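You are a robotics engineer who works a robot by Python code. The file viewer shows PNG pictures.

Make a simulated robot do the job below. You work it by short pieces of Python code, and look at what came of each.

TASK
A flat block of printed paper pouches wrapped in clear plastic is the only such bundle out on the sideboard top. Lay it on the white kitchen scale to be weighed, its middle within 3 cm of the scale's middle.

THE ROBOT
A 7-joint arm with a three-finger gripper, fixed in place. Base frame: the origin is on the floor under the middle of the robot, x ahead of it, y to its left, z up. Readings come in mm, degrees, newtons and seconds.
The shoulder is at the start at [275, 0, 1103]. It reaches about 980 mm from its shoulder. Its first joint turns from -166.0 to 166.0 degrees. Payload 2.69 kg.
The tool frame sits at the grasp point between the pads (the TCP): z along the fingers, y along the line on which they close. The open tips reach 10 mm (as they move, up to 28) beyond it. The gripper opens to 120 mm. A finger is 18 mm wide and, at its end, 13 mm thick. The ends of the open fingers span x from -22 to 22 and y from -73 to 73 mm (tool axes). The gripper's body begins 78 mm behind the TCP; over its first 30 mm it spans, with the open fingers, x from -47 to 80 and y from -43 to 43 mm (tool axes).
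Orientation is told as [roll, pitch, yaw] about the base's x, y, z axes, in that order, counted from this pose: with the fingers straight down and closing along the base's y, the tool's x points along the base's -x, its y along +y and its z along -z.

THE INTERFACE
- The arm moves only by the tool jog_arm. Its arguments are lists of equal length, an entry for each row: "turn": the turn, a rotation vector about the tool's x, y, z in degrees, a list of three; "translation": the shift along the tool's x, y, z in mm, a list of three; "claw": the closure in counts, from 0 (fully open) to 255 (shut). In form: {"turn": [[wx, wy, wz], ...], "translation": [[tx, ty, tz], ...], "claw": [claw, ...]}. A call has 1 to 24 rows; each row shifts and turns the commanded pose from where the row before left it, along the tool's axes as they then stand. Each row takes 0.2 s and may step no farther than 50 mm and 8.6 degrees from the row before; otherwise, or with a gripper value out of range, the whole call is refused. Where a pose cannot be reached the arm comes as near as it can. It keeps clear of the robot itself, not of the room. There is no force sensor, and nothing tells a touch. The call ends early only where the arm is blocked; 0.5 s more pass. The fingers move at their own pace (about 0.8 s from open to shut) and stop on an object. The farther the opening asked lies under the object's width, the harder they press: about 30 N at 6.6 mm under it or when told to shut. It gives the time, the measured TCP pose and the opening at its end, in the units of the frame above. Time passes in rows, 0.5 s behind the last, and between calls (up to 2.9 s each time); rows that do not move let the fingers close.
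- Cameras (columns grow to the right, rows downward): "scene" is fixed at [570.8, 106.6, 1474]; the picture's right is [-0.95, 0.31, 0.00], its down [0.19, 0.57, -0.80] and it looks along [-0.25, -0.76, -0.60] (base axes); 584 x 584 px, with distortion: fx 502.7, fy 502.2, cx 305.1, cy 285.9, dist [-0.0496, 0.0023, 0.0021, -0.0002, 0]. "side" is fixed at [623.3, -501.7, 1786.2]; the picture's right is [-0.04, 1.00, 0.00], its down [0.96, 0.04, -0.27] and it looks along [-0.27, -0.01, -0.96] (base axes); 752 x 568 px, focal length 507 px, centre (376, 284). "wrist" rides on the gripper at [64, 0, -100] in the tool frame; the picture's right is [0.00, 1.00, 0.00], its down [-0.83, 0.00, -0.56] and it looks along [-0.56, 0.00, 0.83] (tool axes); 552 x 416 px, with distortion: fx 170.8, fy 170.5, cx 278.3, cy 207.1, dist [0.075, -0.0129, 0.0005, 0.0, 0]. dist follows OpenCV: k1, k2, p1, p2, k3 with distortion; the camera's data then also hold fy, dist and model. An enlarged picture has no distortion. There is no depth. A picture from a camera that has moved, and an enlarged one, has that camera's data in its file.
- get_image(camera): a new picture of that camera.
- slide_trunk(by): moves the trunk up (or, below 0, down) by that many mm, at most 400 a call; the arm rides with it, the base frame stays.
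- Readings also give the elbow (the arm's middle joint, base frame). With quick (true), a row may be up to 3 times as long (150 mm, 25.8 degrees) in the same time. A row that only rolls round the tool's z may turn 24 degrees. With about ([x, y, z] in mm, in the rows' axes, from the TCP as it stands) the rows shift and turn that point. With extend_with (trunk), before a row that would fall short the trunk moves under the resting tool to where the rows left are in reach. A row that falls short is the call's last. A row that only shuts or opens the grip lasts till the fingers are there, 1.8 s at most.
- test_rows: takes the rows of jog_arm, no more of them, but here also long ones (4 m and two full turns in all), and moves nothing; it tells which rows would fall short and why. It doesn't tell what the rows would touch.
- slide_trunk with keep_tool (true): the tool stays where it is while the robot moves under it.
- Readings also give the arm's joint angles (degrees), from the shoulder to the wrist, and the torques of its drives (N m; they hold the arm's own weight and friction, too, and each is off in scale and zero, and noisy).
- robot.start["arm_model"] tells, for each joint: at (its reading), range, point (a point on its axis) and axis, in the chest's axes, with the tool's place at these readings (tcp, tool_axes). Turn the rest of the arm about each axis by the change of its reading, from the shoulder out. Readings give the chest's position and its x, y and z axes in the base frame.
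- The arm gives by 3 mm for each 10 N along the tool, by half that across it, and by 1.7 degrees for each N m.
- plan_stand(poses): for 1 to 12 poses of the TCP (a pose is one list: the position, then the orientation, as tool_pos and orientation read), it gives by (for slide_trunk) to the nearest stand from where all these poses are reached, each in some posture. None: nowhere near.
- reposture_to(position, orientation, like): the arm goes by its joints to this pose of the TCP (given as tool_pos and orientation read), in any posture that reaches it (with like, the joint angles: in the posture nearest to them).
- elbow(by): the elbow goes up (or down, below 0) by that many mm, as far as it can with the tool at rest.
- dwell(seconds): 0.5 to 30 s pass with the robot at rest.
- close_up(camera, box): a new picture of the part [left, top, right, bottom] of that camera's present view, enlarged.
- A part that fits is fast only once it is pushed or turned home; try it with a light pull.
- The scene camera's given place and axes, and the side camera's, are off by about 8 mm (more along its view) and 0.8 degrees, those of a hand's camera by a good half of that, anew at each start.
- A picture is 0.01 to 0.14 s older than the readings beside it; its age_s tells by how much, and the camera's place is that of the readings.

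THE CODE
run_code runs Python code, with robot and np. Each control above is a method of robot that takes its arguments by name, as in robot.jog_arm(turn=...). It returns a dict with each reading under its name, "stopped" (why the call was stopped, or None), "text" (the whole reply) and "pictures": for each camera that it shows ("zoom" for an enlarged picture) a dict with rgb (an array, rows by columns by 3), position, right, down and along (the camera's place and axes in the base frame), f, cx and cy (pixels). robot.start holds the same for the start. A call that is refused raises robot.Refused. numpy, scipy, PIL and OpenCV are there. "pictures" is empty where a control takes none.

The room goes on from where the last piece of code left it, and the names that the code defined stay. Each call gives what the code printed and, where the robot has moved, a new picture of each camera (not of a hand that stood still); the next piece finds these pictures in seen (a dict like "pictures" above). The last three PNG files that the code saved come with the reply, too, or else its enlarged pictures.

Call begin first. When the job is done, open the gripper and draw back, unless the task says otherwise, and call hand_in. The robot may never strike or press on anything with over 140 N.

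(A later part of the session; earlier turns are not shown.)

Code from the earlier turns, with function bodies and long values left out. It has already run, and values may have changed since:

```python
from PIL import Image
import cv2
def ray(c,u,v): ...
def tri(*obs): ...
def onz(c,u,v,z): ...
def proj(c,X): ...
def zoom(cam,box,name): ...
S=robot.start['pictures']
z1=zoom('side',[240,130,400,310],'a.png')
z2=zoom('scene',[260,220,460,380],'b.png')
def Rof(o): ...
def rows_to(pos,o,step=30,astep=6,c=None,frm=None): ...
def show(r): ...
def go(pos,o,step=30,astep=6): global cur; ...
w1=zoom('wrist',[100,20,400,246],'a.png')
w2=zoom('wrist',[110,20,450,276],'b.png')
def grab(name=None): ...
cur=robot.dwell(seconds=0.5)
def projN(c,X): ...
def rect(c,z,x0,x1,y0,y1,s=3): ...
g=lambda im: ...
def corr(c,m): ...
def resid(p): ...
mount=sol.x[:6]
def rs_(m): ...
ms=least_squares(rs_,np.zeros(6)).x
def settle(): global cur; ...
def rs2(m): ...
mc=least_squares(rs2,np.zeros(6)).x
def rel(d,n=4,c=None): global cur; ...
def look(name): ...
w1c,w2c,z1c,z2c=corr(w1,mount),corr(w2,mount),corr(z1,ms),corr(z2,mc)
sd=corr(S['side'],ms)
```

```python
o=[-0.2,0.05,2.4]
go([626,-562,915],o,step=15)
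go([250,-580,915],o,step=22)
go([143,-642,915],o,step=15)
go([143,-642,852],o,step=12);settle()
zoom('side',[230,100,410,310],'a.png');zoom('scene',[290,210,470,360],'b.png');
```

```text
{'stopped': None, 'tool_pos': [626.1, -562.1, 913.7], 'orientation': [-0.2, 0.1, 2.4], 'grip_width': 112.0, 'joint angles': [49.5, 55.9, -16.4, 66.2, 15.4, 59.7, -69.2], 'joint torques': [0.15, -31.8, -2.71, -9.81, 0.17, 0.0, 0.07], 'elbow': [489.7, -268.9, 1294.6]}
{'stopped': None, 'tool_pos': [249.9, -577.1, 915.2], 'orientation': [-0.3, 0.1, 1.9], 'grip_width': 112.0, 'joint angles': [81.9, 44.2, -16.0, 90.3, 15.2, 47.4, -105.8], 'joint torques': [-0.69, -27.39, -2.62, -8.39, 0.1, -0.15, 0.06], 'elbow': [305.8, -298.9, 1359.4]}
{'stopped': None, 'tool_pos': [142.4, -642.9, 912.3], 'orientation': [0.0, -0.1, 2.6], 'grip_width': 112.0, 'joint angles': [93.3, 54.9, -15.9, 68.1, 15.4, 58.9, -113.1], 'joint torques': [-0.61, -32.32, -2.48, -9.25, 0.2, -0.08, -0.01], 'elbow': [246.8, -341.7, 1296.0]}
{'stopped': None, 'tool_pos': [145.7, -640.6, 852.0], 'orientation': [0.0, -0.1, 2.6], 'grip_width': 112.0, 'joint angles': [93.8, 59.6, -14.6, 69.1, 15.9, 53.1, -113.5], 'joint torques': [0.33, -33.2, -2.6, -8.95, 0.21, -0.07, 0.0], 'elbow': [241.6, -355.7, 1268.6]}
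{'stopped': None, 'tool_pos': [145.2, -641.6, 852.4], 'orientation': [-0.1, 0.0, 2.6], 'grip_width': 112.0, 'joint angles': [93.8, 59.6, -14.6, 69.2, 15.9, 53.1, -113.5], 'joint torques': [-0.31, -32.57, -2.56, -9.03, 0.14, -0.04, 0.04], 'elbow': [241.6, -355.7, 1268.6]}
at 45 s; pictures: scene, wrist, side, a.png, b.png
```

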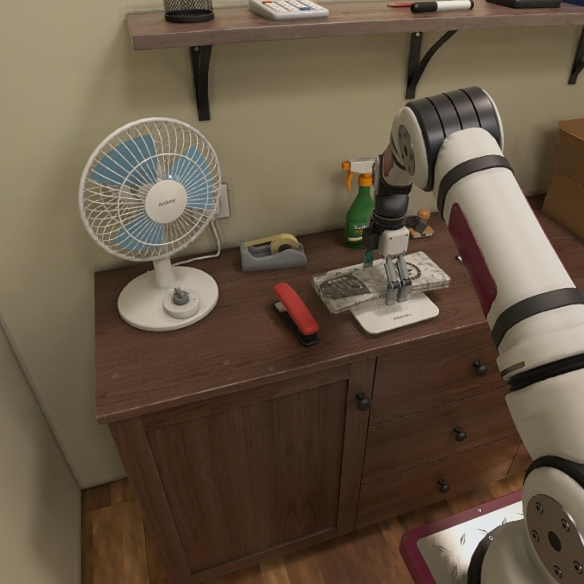

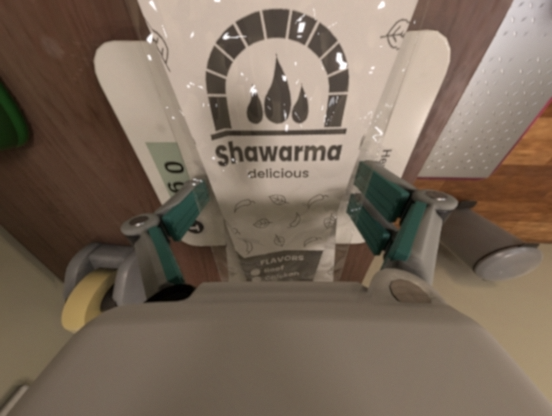

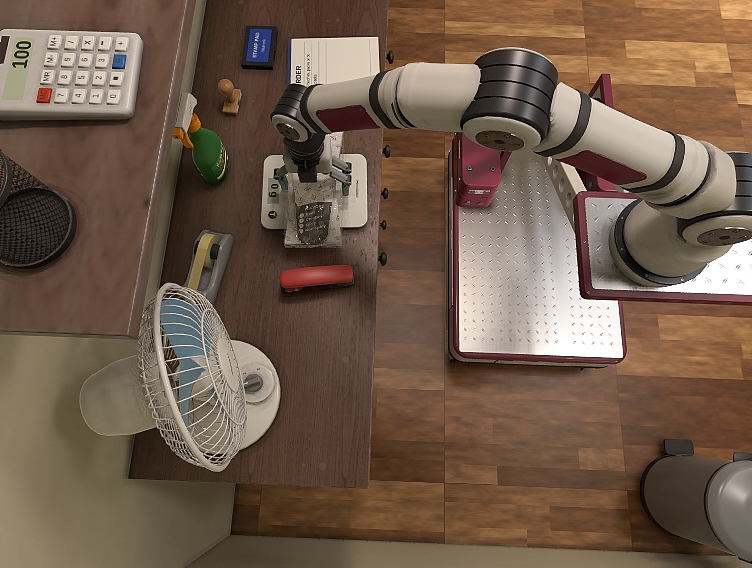

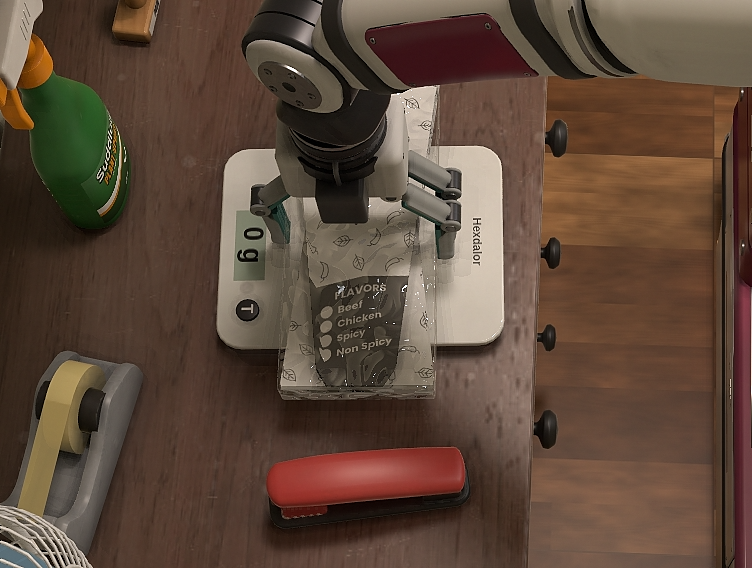

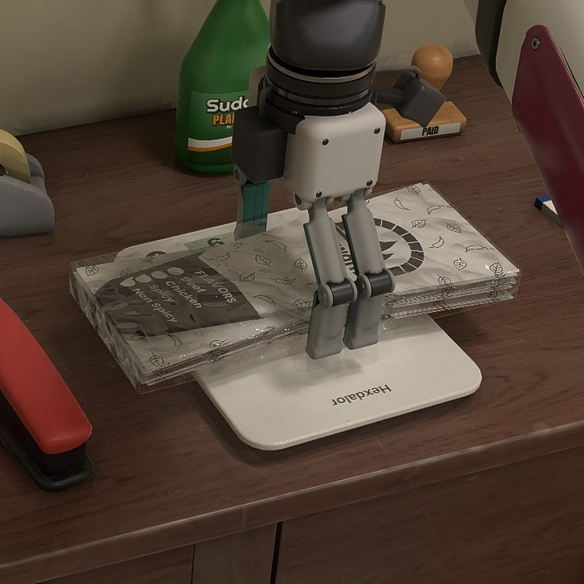

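```python
def disp():
    z=robot.close_up(camera='side',box=[250,165,320,230])['pictures']['zoom']['rgb']
    return cv2.resize(np.ascontiguousarray(np.rot90(z[:,:z.shape[1]*3//4],1)),(300,300))
ims=[]
for dz in(-12,-4,-3):
    rel([-0.5,-0.3,dz],3);settle();ims.append(disp())
Image.fromarray(np.hstack(ims)).save('a.png');zoom('scene',[300,230,460,350],'b.png');
```

```text
{'stopped': None, 'tool_pos': [143.9, -641.5, 840.0], 'orientation': [-0.1, 0.0, 2.6], 'grip_width': 112.0, 'joint angles': [94.0, 60.7, -14.4, 69.0, 16.0, 52.0, -113.6], 'joint torques': [0.08, -32.68, -2.39, -8.84, 0.21, -0.09, 0.02], 'elbow': [239.2, -361.2, 1262.2]}
{'stopped': None, 'tool_pos': [143.9, -641.5, 840.2], 'orientation': [-0.1, 0.0, 2.6], 'grip_width': 112.0, 'joint angles': [94.0, 60.7, -14.4, 69.0, 16.0, 52.1, -113.6], 'joint torques': [-0.27, -32.75, -2.56, -9.06, 0.18, -0.04, 0.04], 'elbow': [239.2, -361.2, 1262.2]}
{'stopped': None, 'tool_pos': [142.1, -641.6, 836.2], 'orientation': [-0.1, 0.0, 2.6], 'grip_width': 112.0, 'joint angles': [94.1, 61.2, -14.3, 68.7, 16.0, 51.9, -113.7], 'joint torques': [-0.02, -33.3, -2.12, -8.67, 0.29, -0.11, 0.01], 'elbow': [238.7, -360.8, 1257.3]}
{'stopped': None, 'tool_pos': [142.1, -641.6, 836.4], 'orientation': [-0.1, 0.0, 2.6], 'grip_width': 112.0, 'joint angles': [94.1, 61.1, -14.3, 68.7, 16.0, 51.9, -113.7], 'joint torques': [-0.2, -32.59, -2.5, -9.06, 0.15, -0.04, 0.03], 'elbow': [238.7, -360.8, 1257.3]}
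{'stopped': None, 'tool_pos': [143.3, -644.1, 833.8], 'orientation': [-0.3, 0.0, 2.5], 'grip_width': 112.0, 'joint angles': [94.2, 61.5, -14.2, 68.3, 16.1, 51.7, -113.6], 'joint torques': [-0.05, -31.98, -2.38, -8.14, 0.25, 0.03, 0.1], 'elbow': [239.9, -359.1, 1257.9]}
{'stopped': None, 'tool_pos': [143.2, -644.0, 833.7], 'orientation': [-0.3, 0.1, 2.5], 'grip_width': 112.0, 'joint angles': [94.2, 61.5, -14.2, 68.4, 16.1, 51.7, -113.6], 'joint torques': [-0.17, -31.73, -2.33, -8.34, 0.16, 0.06, -0.04], 'elbow': [239.4, -360.0, 1256.8]}
at 50 s; pictures: scene, wrist, side, a.png, b.png
```

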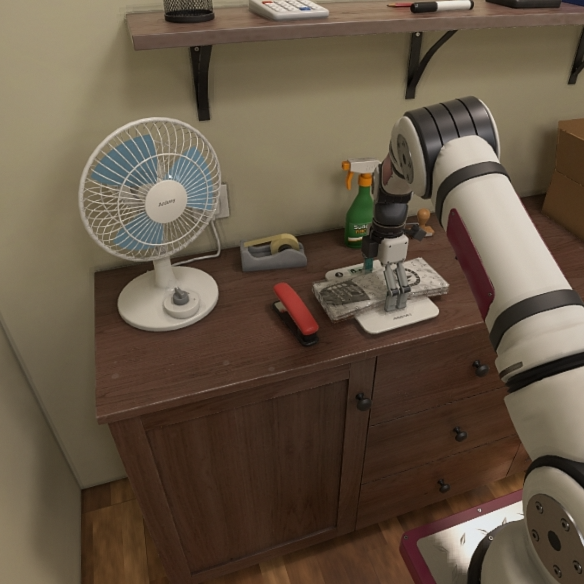

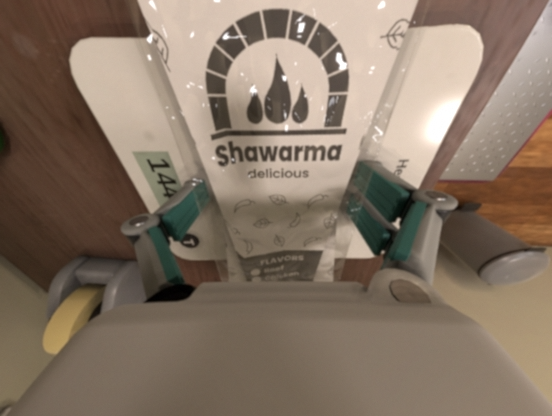

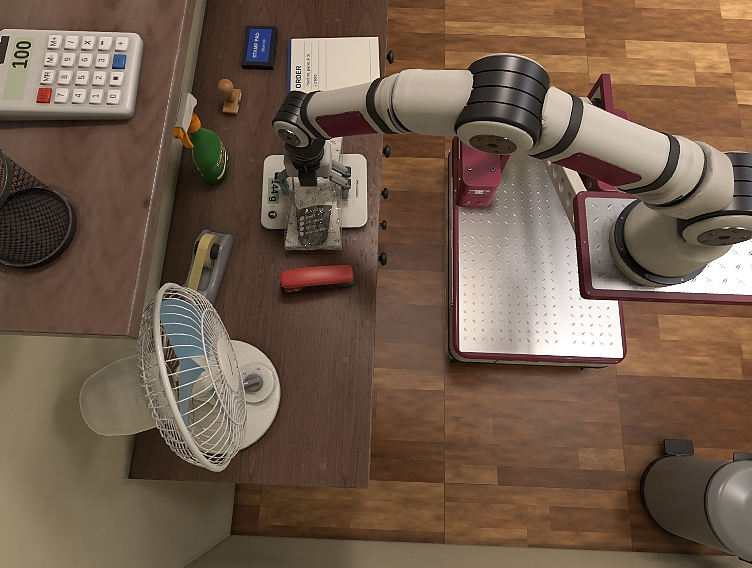

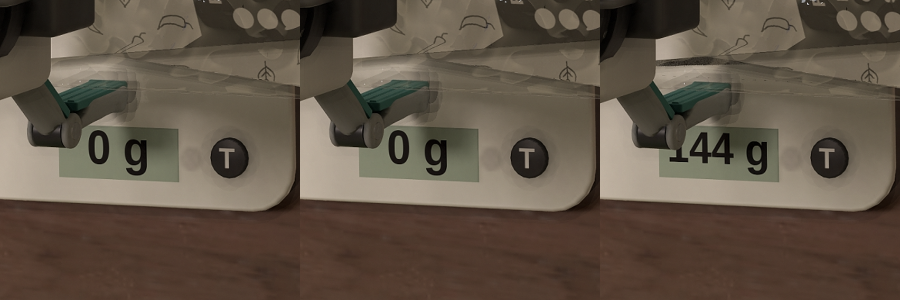

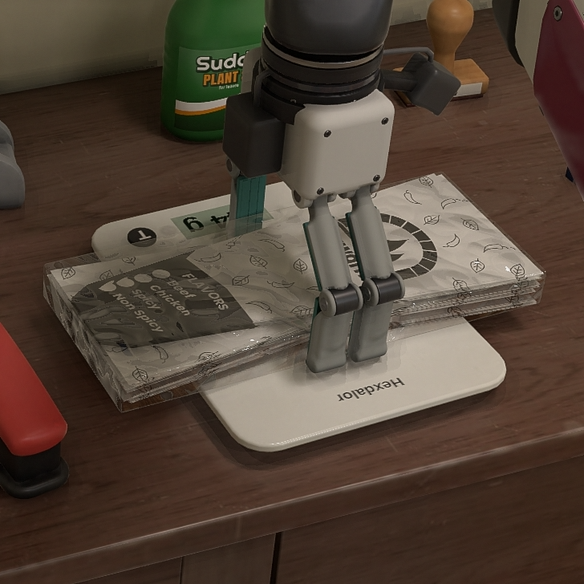

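```python
for cl in(22,10,0):
    claw=cl;rel([0,0,0],2)
settle();ims=[disp()]
rel([0,0,30],8);settle();ims.append(disp())
rel([0,0,70],5);settle();ims.append(disp())
Image.fromarray(np.hstack(ims)).save('a.png')
F1=corr(robot.get_image(camera='wrist')['pictures']['wrist'],mount)
```

```text
{'stopped': None, 'tool_pos': [141.9, -644.6, 833.1], 'orientation': [-0.4, 0.1, 2.5], 'grip_width': 112.0, 'joint angles': [94.1, 61.5, -14.2, 68.5, 16.1, 51.5, -113.6], 'joint torques': [-0.47, -32.02, -2.48, -8.45, 0.09, -0.07, 0.0], 'elbow': [241.3, -360.3, 1258.1]}
{'stopped': None, 'tool_pos': [141.6, -644.3, 833.5], 'orientation': [-0.3, 0.1, 2.5], 'grip_width': 114.6, 'joint angles': [94.1, 61.4, -14.3, 68.6, 16.0, 51.6, -113.6], 'joint torques': [-0.43, -30.62, -2.56, -8.61, 0.13, 0.04, 0.07], 'elbow': [241.3, -360.3, 1258.1]}
{'stopped': None, 'tool_pos': [141.7, -644.7, 833.0], 'orientation': [-0.3, 0.1, 2.5], 'grip_width': 120.0, 'joint angles': [94.1, 61.6, -14.3, 68.4, 16.0, 51.7, -113.5], 'joint torques': [-0.37, -31.22, -2.28, -8.13, 0.18, -0.05, 0.05], 'elbow': [241.7, -363.0, 1255.0]}
{'stopped': None, 'tool_pos': [141.8, -644.7, 833.0], 'orientation': [-0.3, 0.1, 2.5], 'grip_width': 120.0, 'joint angles': [94.1, 61.6, -14.3, 68.4, 16.0, 51.7, -113.5], 'joint torques': [-0.29, -31.05, -2.39, -8.36, 0.17, -0.06, 0.04], 'elbow': [241.7, -363.0, 1255.0]}
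{'stopped': None, 'tool_pos': [142.3, -642.6, 864.4], 'orientation': [-0.3, 0.1, 2.5], 'grip_width': 120.0, 'joint angles': [93.1, 59.1, -16.0, 69.0, 17.0, 53.9, -114.0], 'joint torques': [-0.39, -30.36, -2.64, -8.07, 0.12, 0.04, 0.02], 'elbow': [245.4, -352.8, 1273.6]}
{'stopped': None, 'tool_pos': [142.3, -642.5, 864.0], 'orientation': [-0.3, 0.1, 2.5], 'grip_width': 120.0, 'joint angles': [93.1, 59.1, -16.0, 69.0, 17.0, 53.9, -114.0], 'joint torques': [-0.18, -30.65, -2.51, -8.57, 0.16, -0.05, 0.04], 'elbow': [241.0, -354.2, 1273.0]}
{'stopped': None, 'tool_pos': [142.4, -642.8, 934.3], 'orientation': [-0.1, 0.0, 2.4], 'grip_width': 120.0, 'joint angles': [92.9, 53.4, -16.7, 67.8, 15.3, 60.5, -113.0], 'joint torques': [-0.48, -29.34, -2.46, -9.07, 0.12, 0.04, 0.05], 'elbow': [246.4, -336.4, 1307.8]}
{'stopped': None, 'tool_pos': [142.4, -642.9, 933.8], 'orientation': [-0.2, 0.1, 2.5], 'grip_width': 120.0, 'joint angles': [92.9, 53.5, -16.7, 67.8, 15.3, 60.5, -113.0], 'joint torques': [-0.17, -29.91, -2.52, -9.01, 0.18, -0.06, 0.03], 'elbow': [246.7, -334.1, 1307.0]}
at 57 s; pictures: scene, wrist, side, a.png
```

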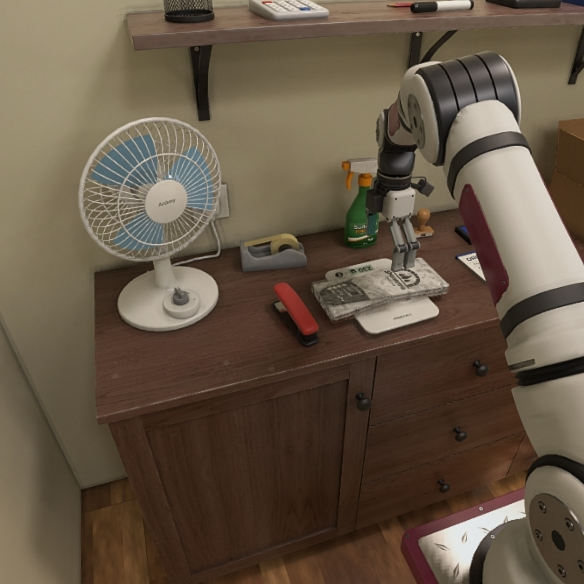

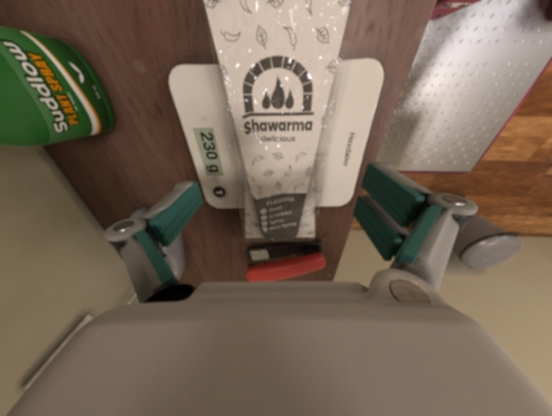

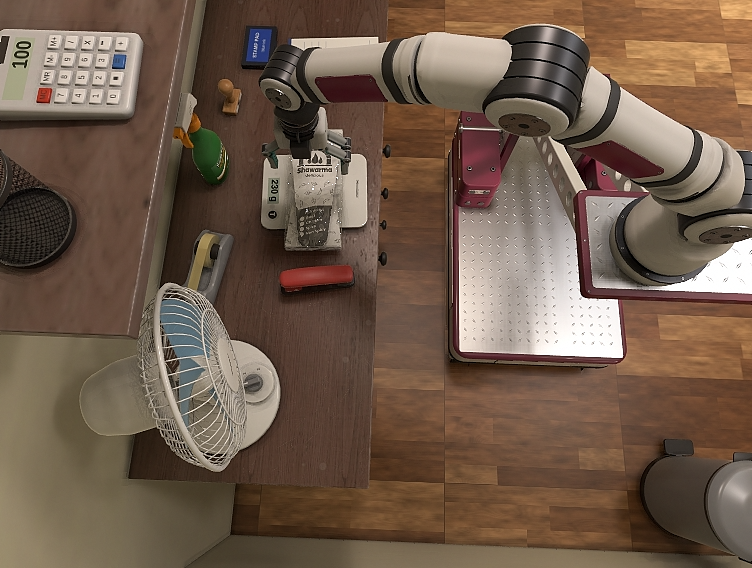

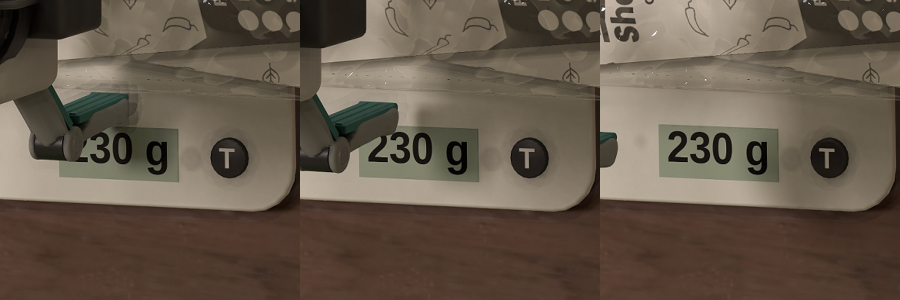

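```python
go([200,-520,1000],[0,0,0]);go([377,-357,1070],[0,0,0]);settle()
f1=zoom('side',[230,110,400,270],'a.png');f2=zoom('scene',[295,230,465,355],'b.png')
```

```text
{'stopped': None, 'tool_pos': [199.6, -519.9, 999.5], 'orientation': [-0.4, -0.2, -0.1], 'grip_width': 120.0, 'joint angles': [83.5, 31.2, -20.2, 99.2, 13.6, 51.8, -109.3], 'joint torques': [0.16, -22.17, -1.96, -8.54, 0.11, 0.02, 0.03], 'elbow': [288.3, -234.3, 1419.9]}
{'stopped': None, 'tool_pos': [377.0, -357.2, 1069.5], 'orientation': [0.1, 0.3, -0.2], 'grip_width': 120.0, 'joint angles': [57.3, 5.4, -17.3, 122.9, 1.7, 52.2, -75.4], 'joint torques': [0.19, -12.25, -0.67, -8.71, 0.24, 0.03, 0.01], 'elbow': [303.6, -67.6, 1492.9]}
{'stopped': None, 'tool_pos': [376.6, -357.4, 1069.3], 'orientation': [0.4, 0.2, -0.1], 'grip_width': 120.0, 'joint angles': [57.5, 5.5, -17.4, 122.8, 1.9, 52.3, -75.8], 'joint torques': [-0.23, -12.06, -0.5, -8.7, 0.25, -0.02, -0.03], 'elbow': [304.3, -69.2, 1493.4]}
at 61 s; pictures: scene, wrist, side, a.png, b.png
```

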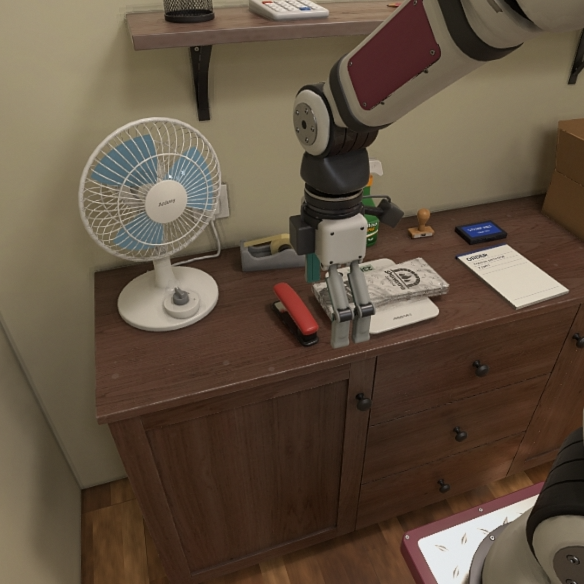

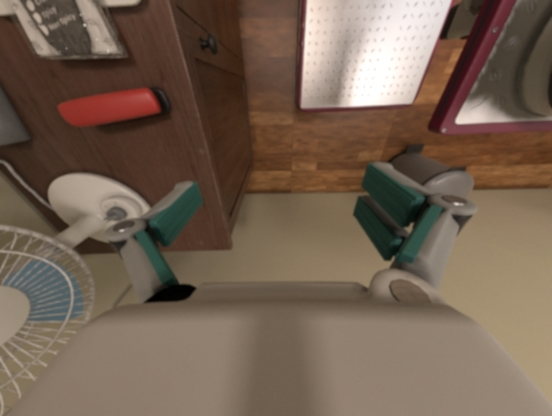

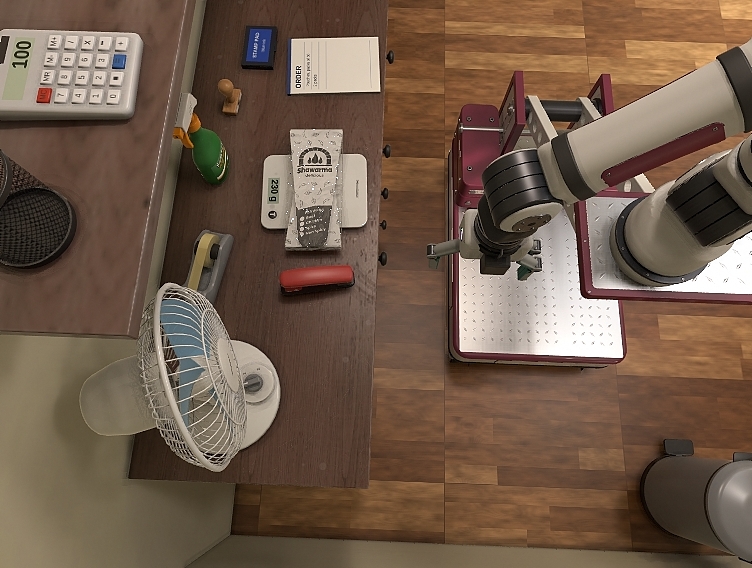

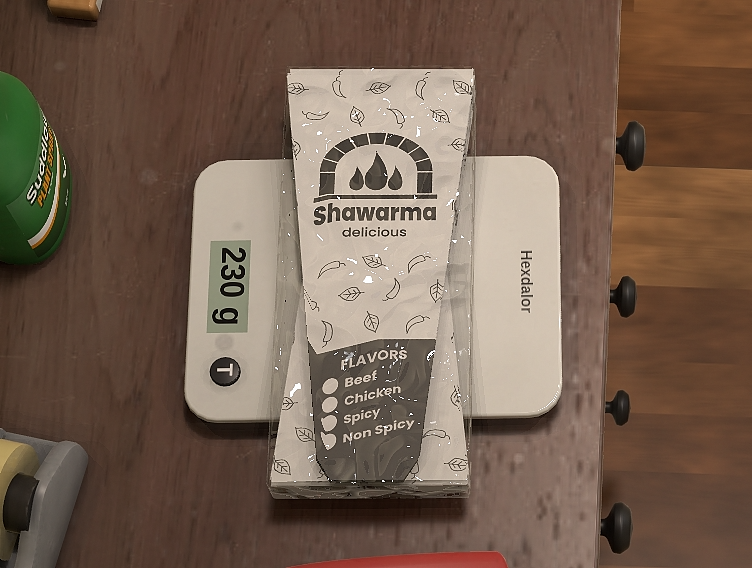

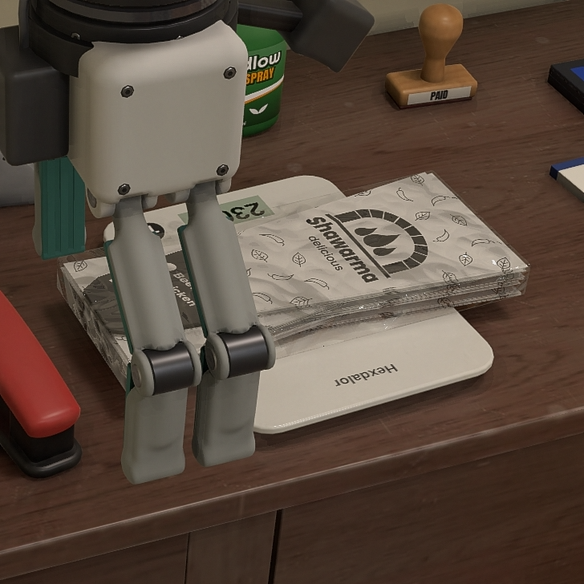

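```python
fc=corr(f1,ms)
b=np.mean([onz(fc,u,v,835) for u,v in[(288,66),(474,66),(469,485),(270,485)]],0)
s=np.mean([onz(fc,u,v,814) for u,v in[(194,160),(559,155),(563,415),(183,420)]],0)
print(b,s,np.linalg.norm((b-s)[:2]))
```

```text
[ 148.425 -640.6    835.   ] [ 148.525 -643.225  814.   ] 2.626904071335572
at 61 s; pictures: none, as the robot has not moved
```

Request:
hand_in()

```text
Handed in.
```

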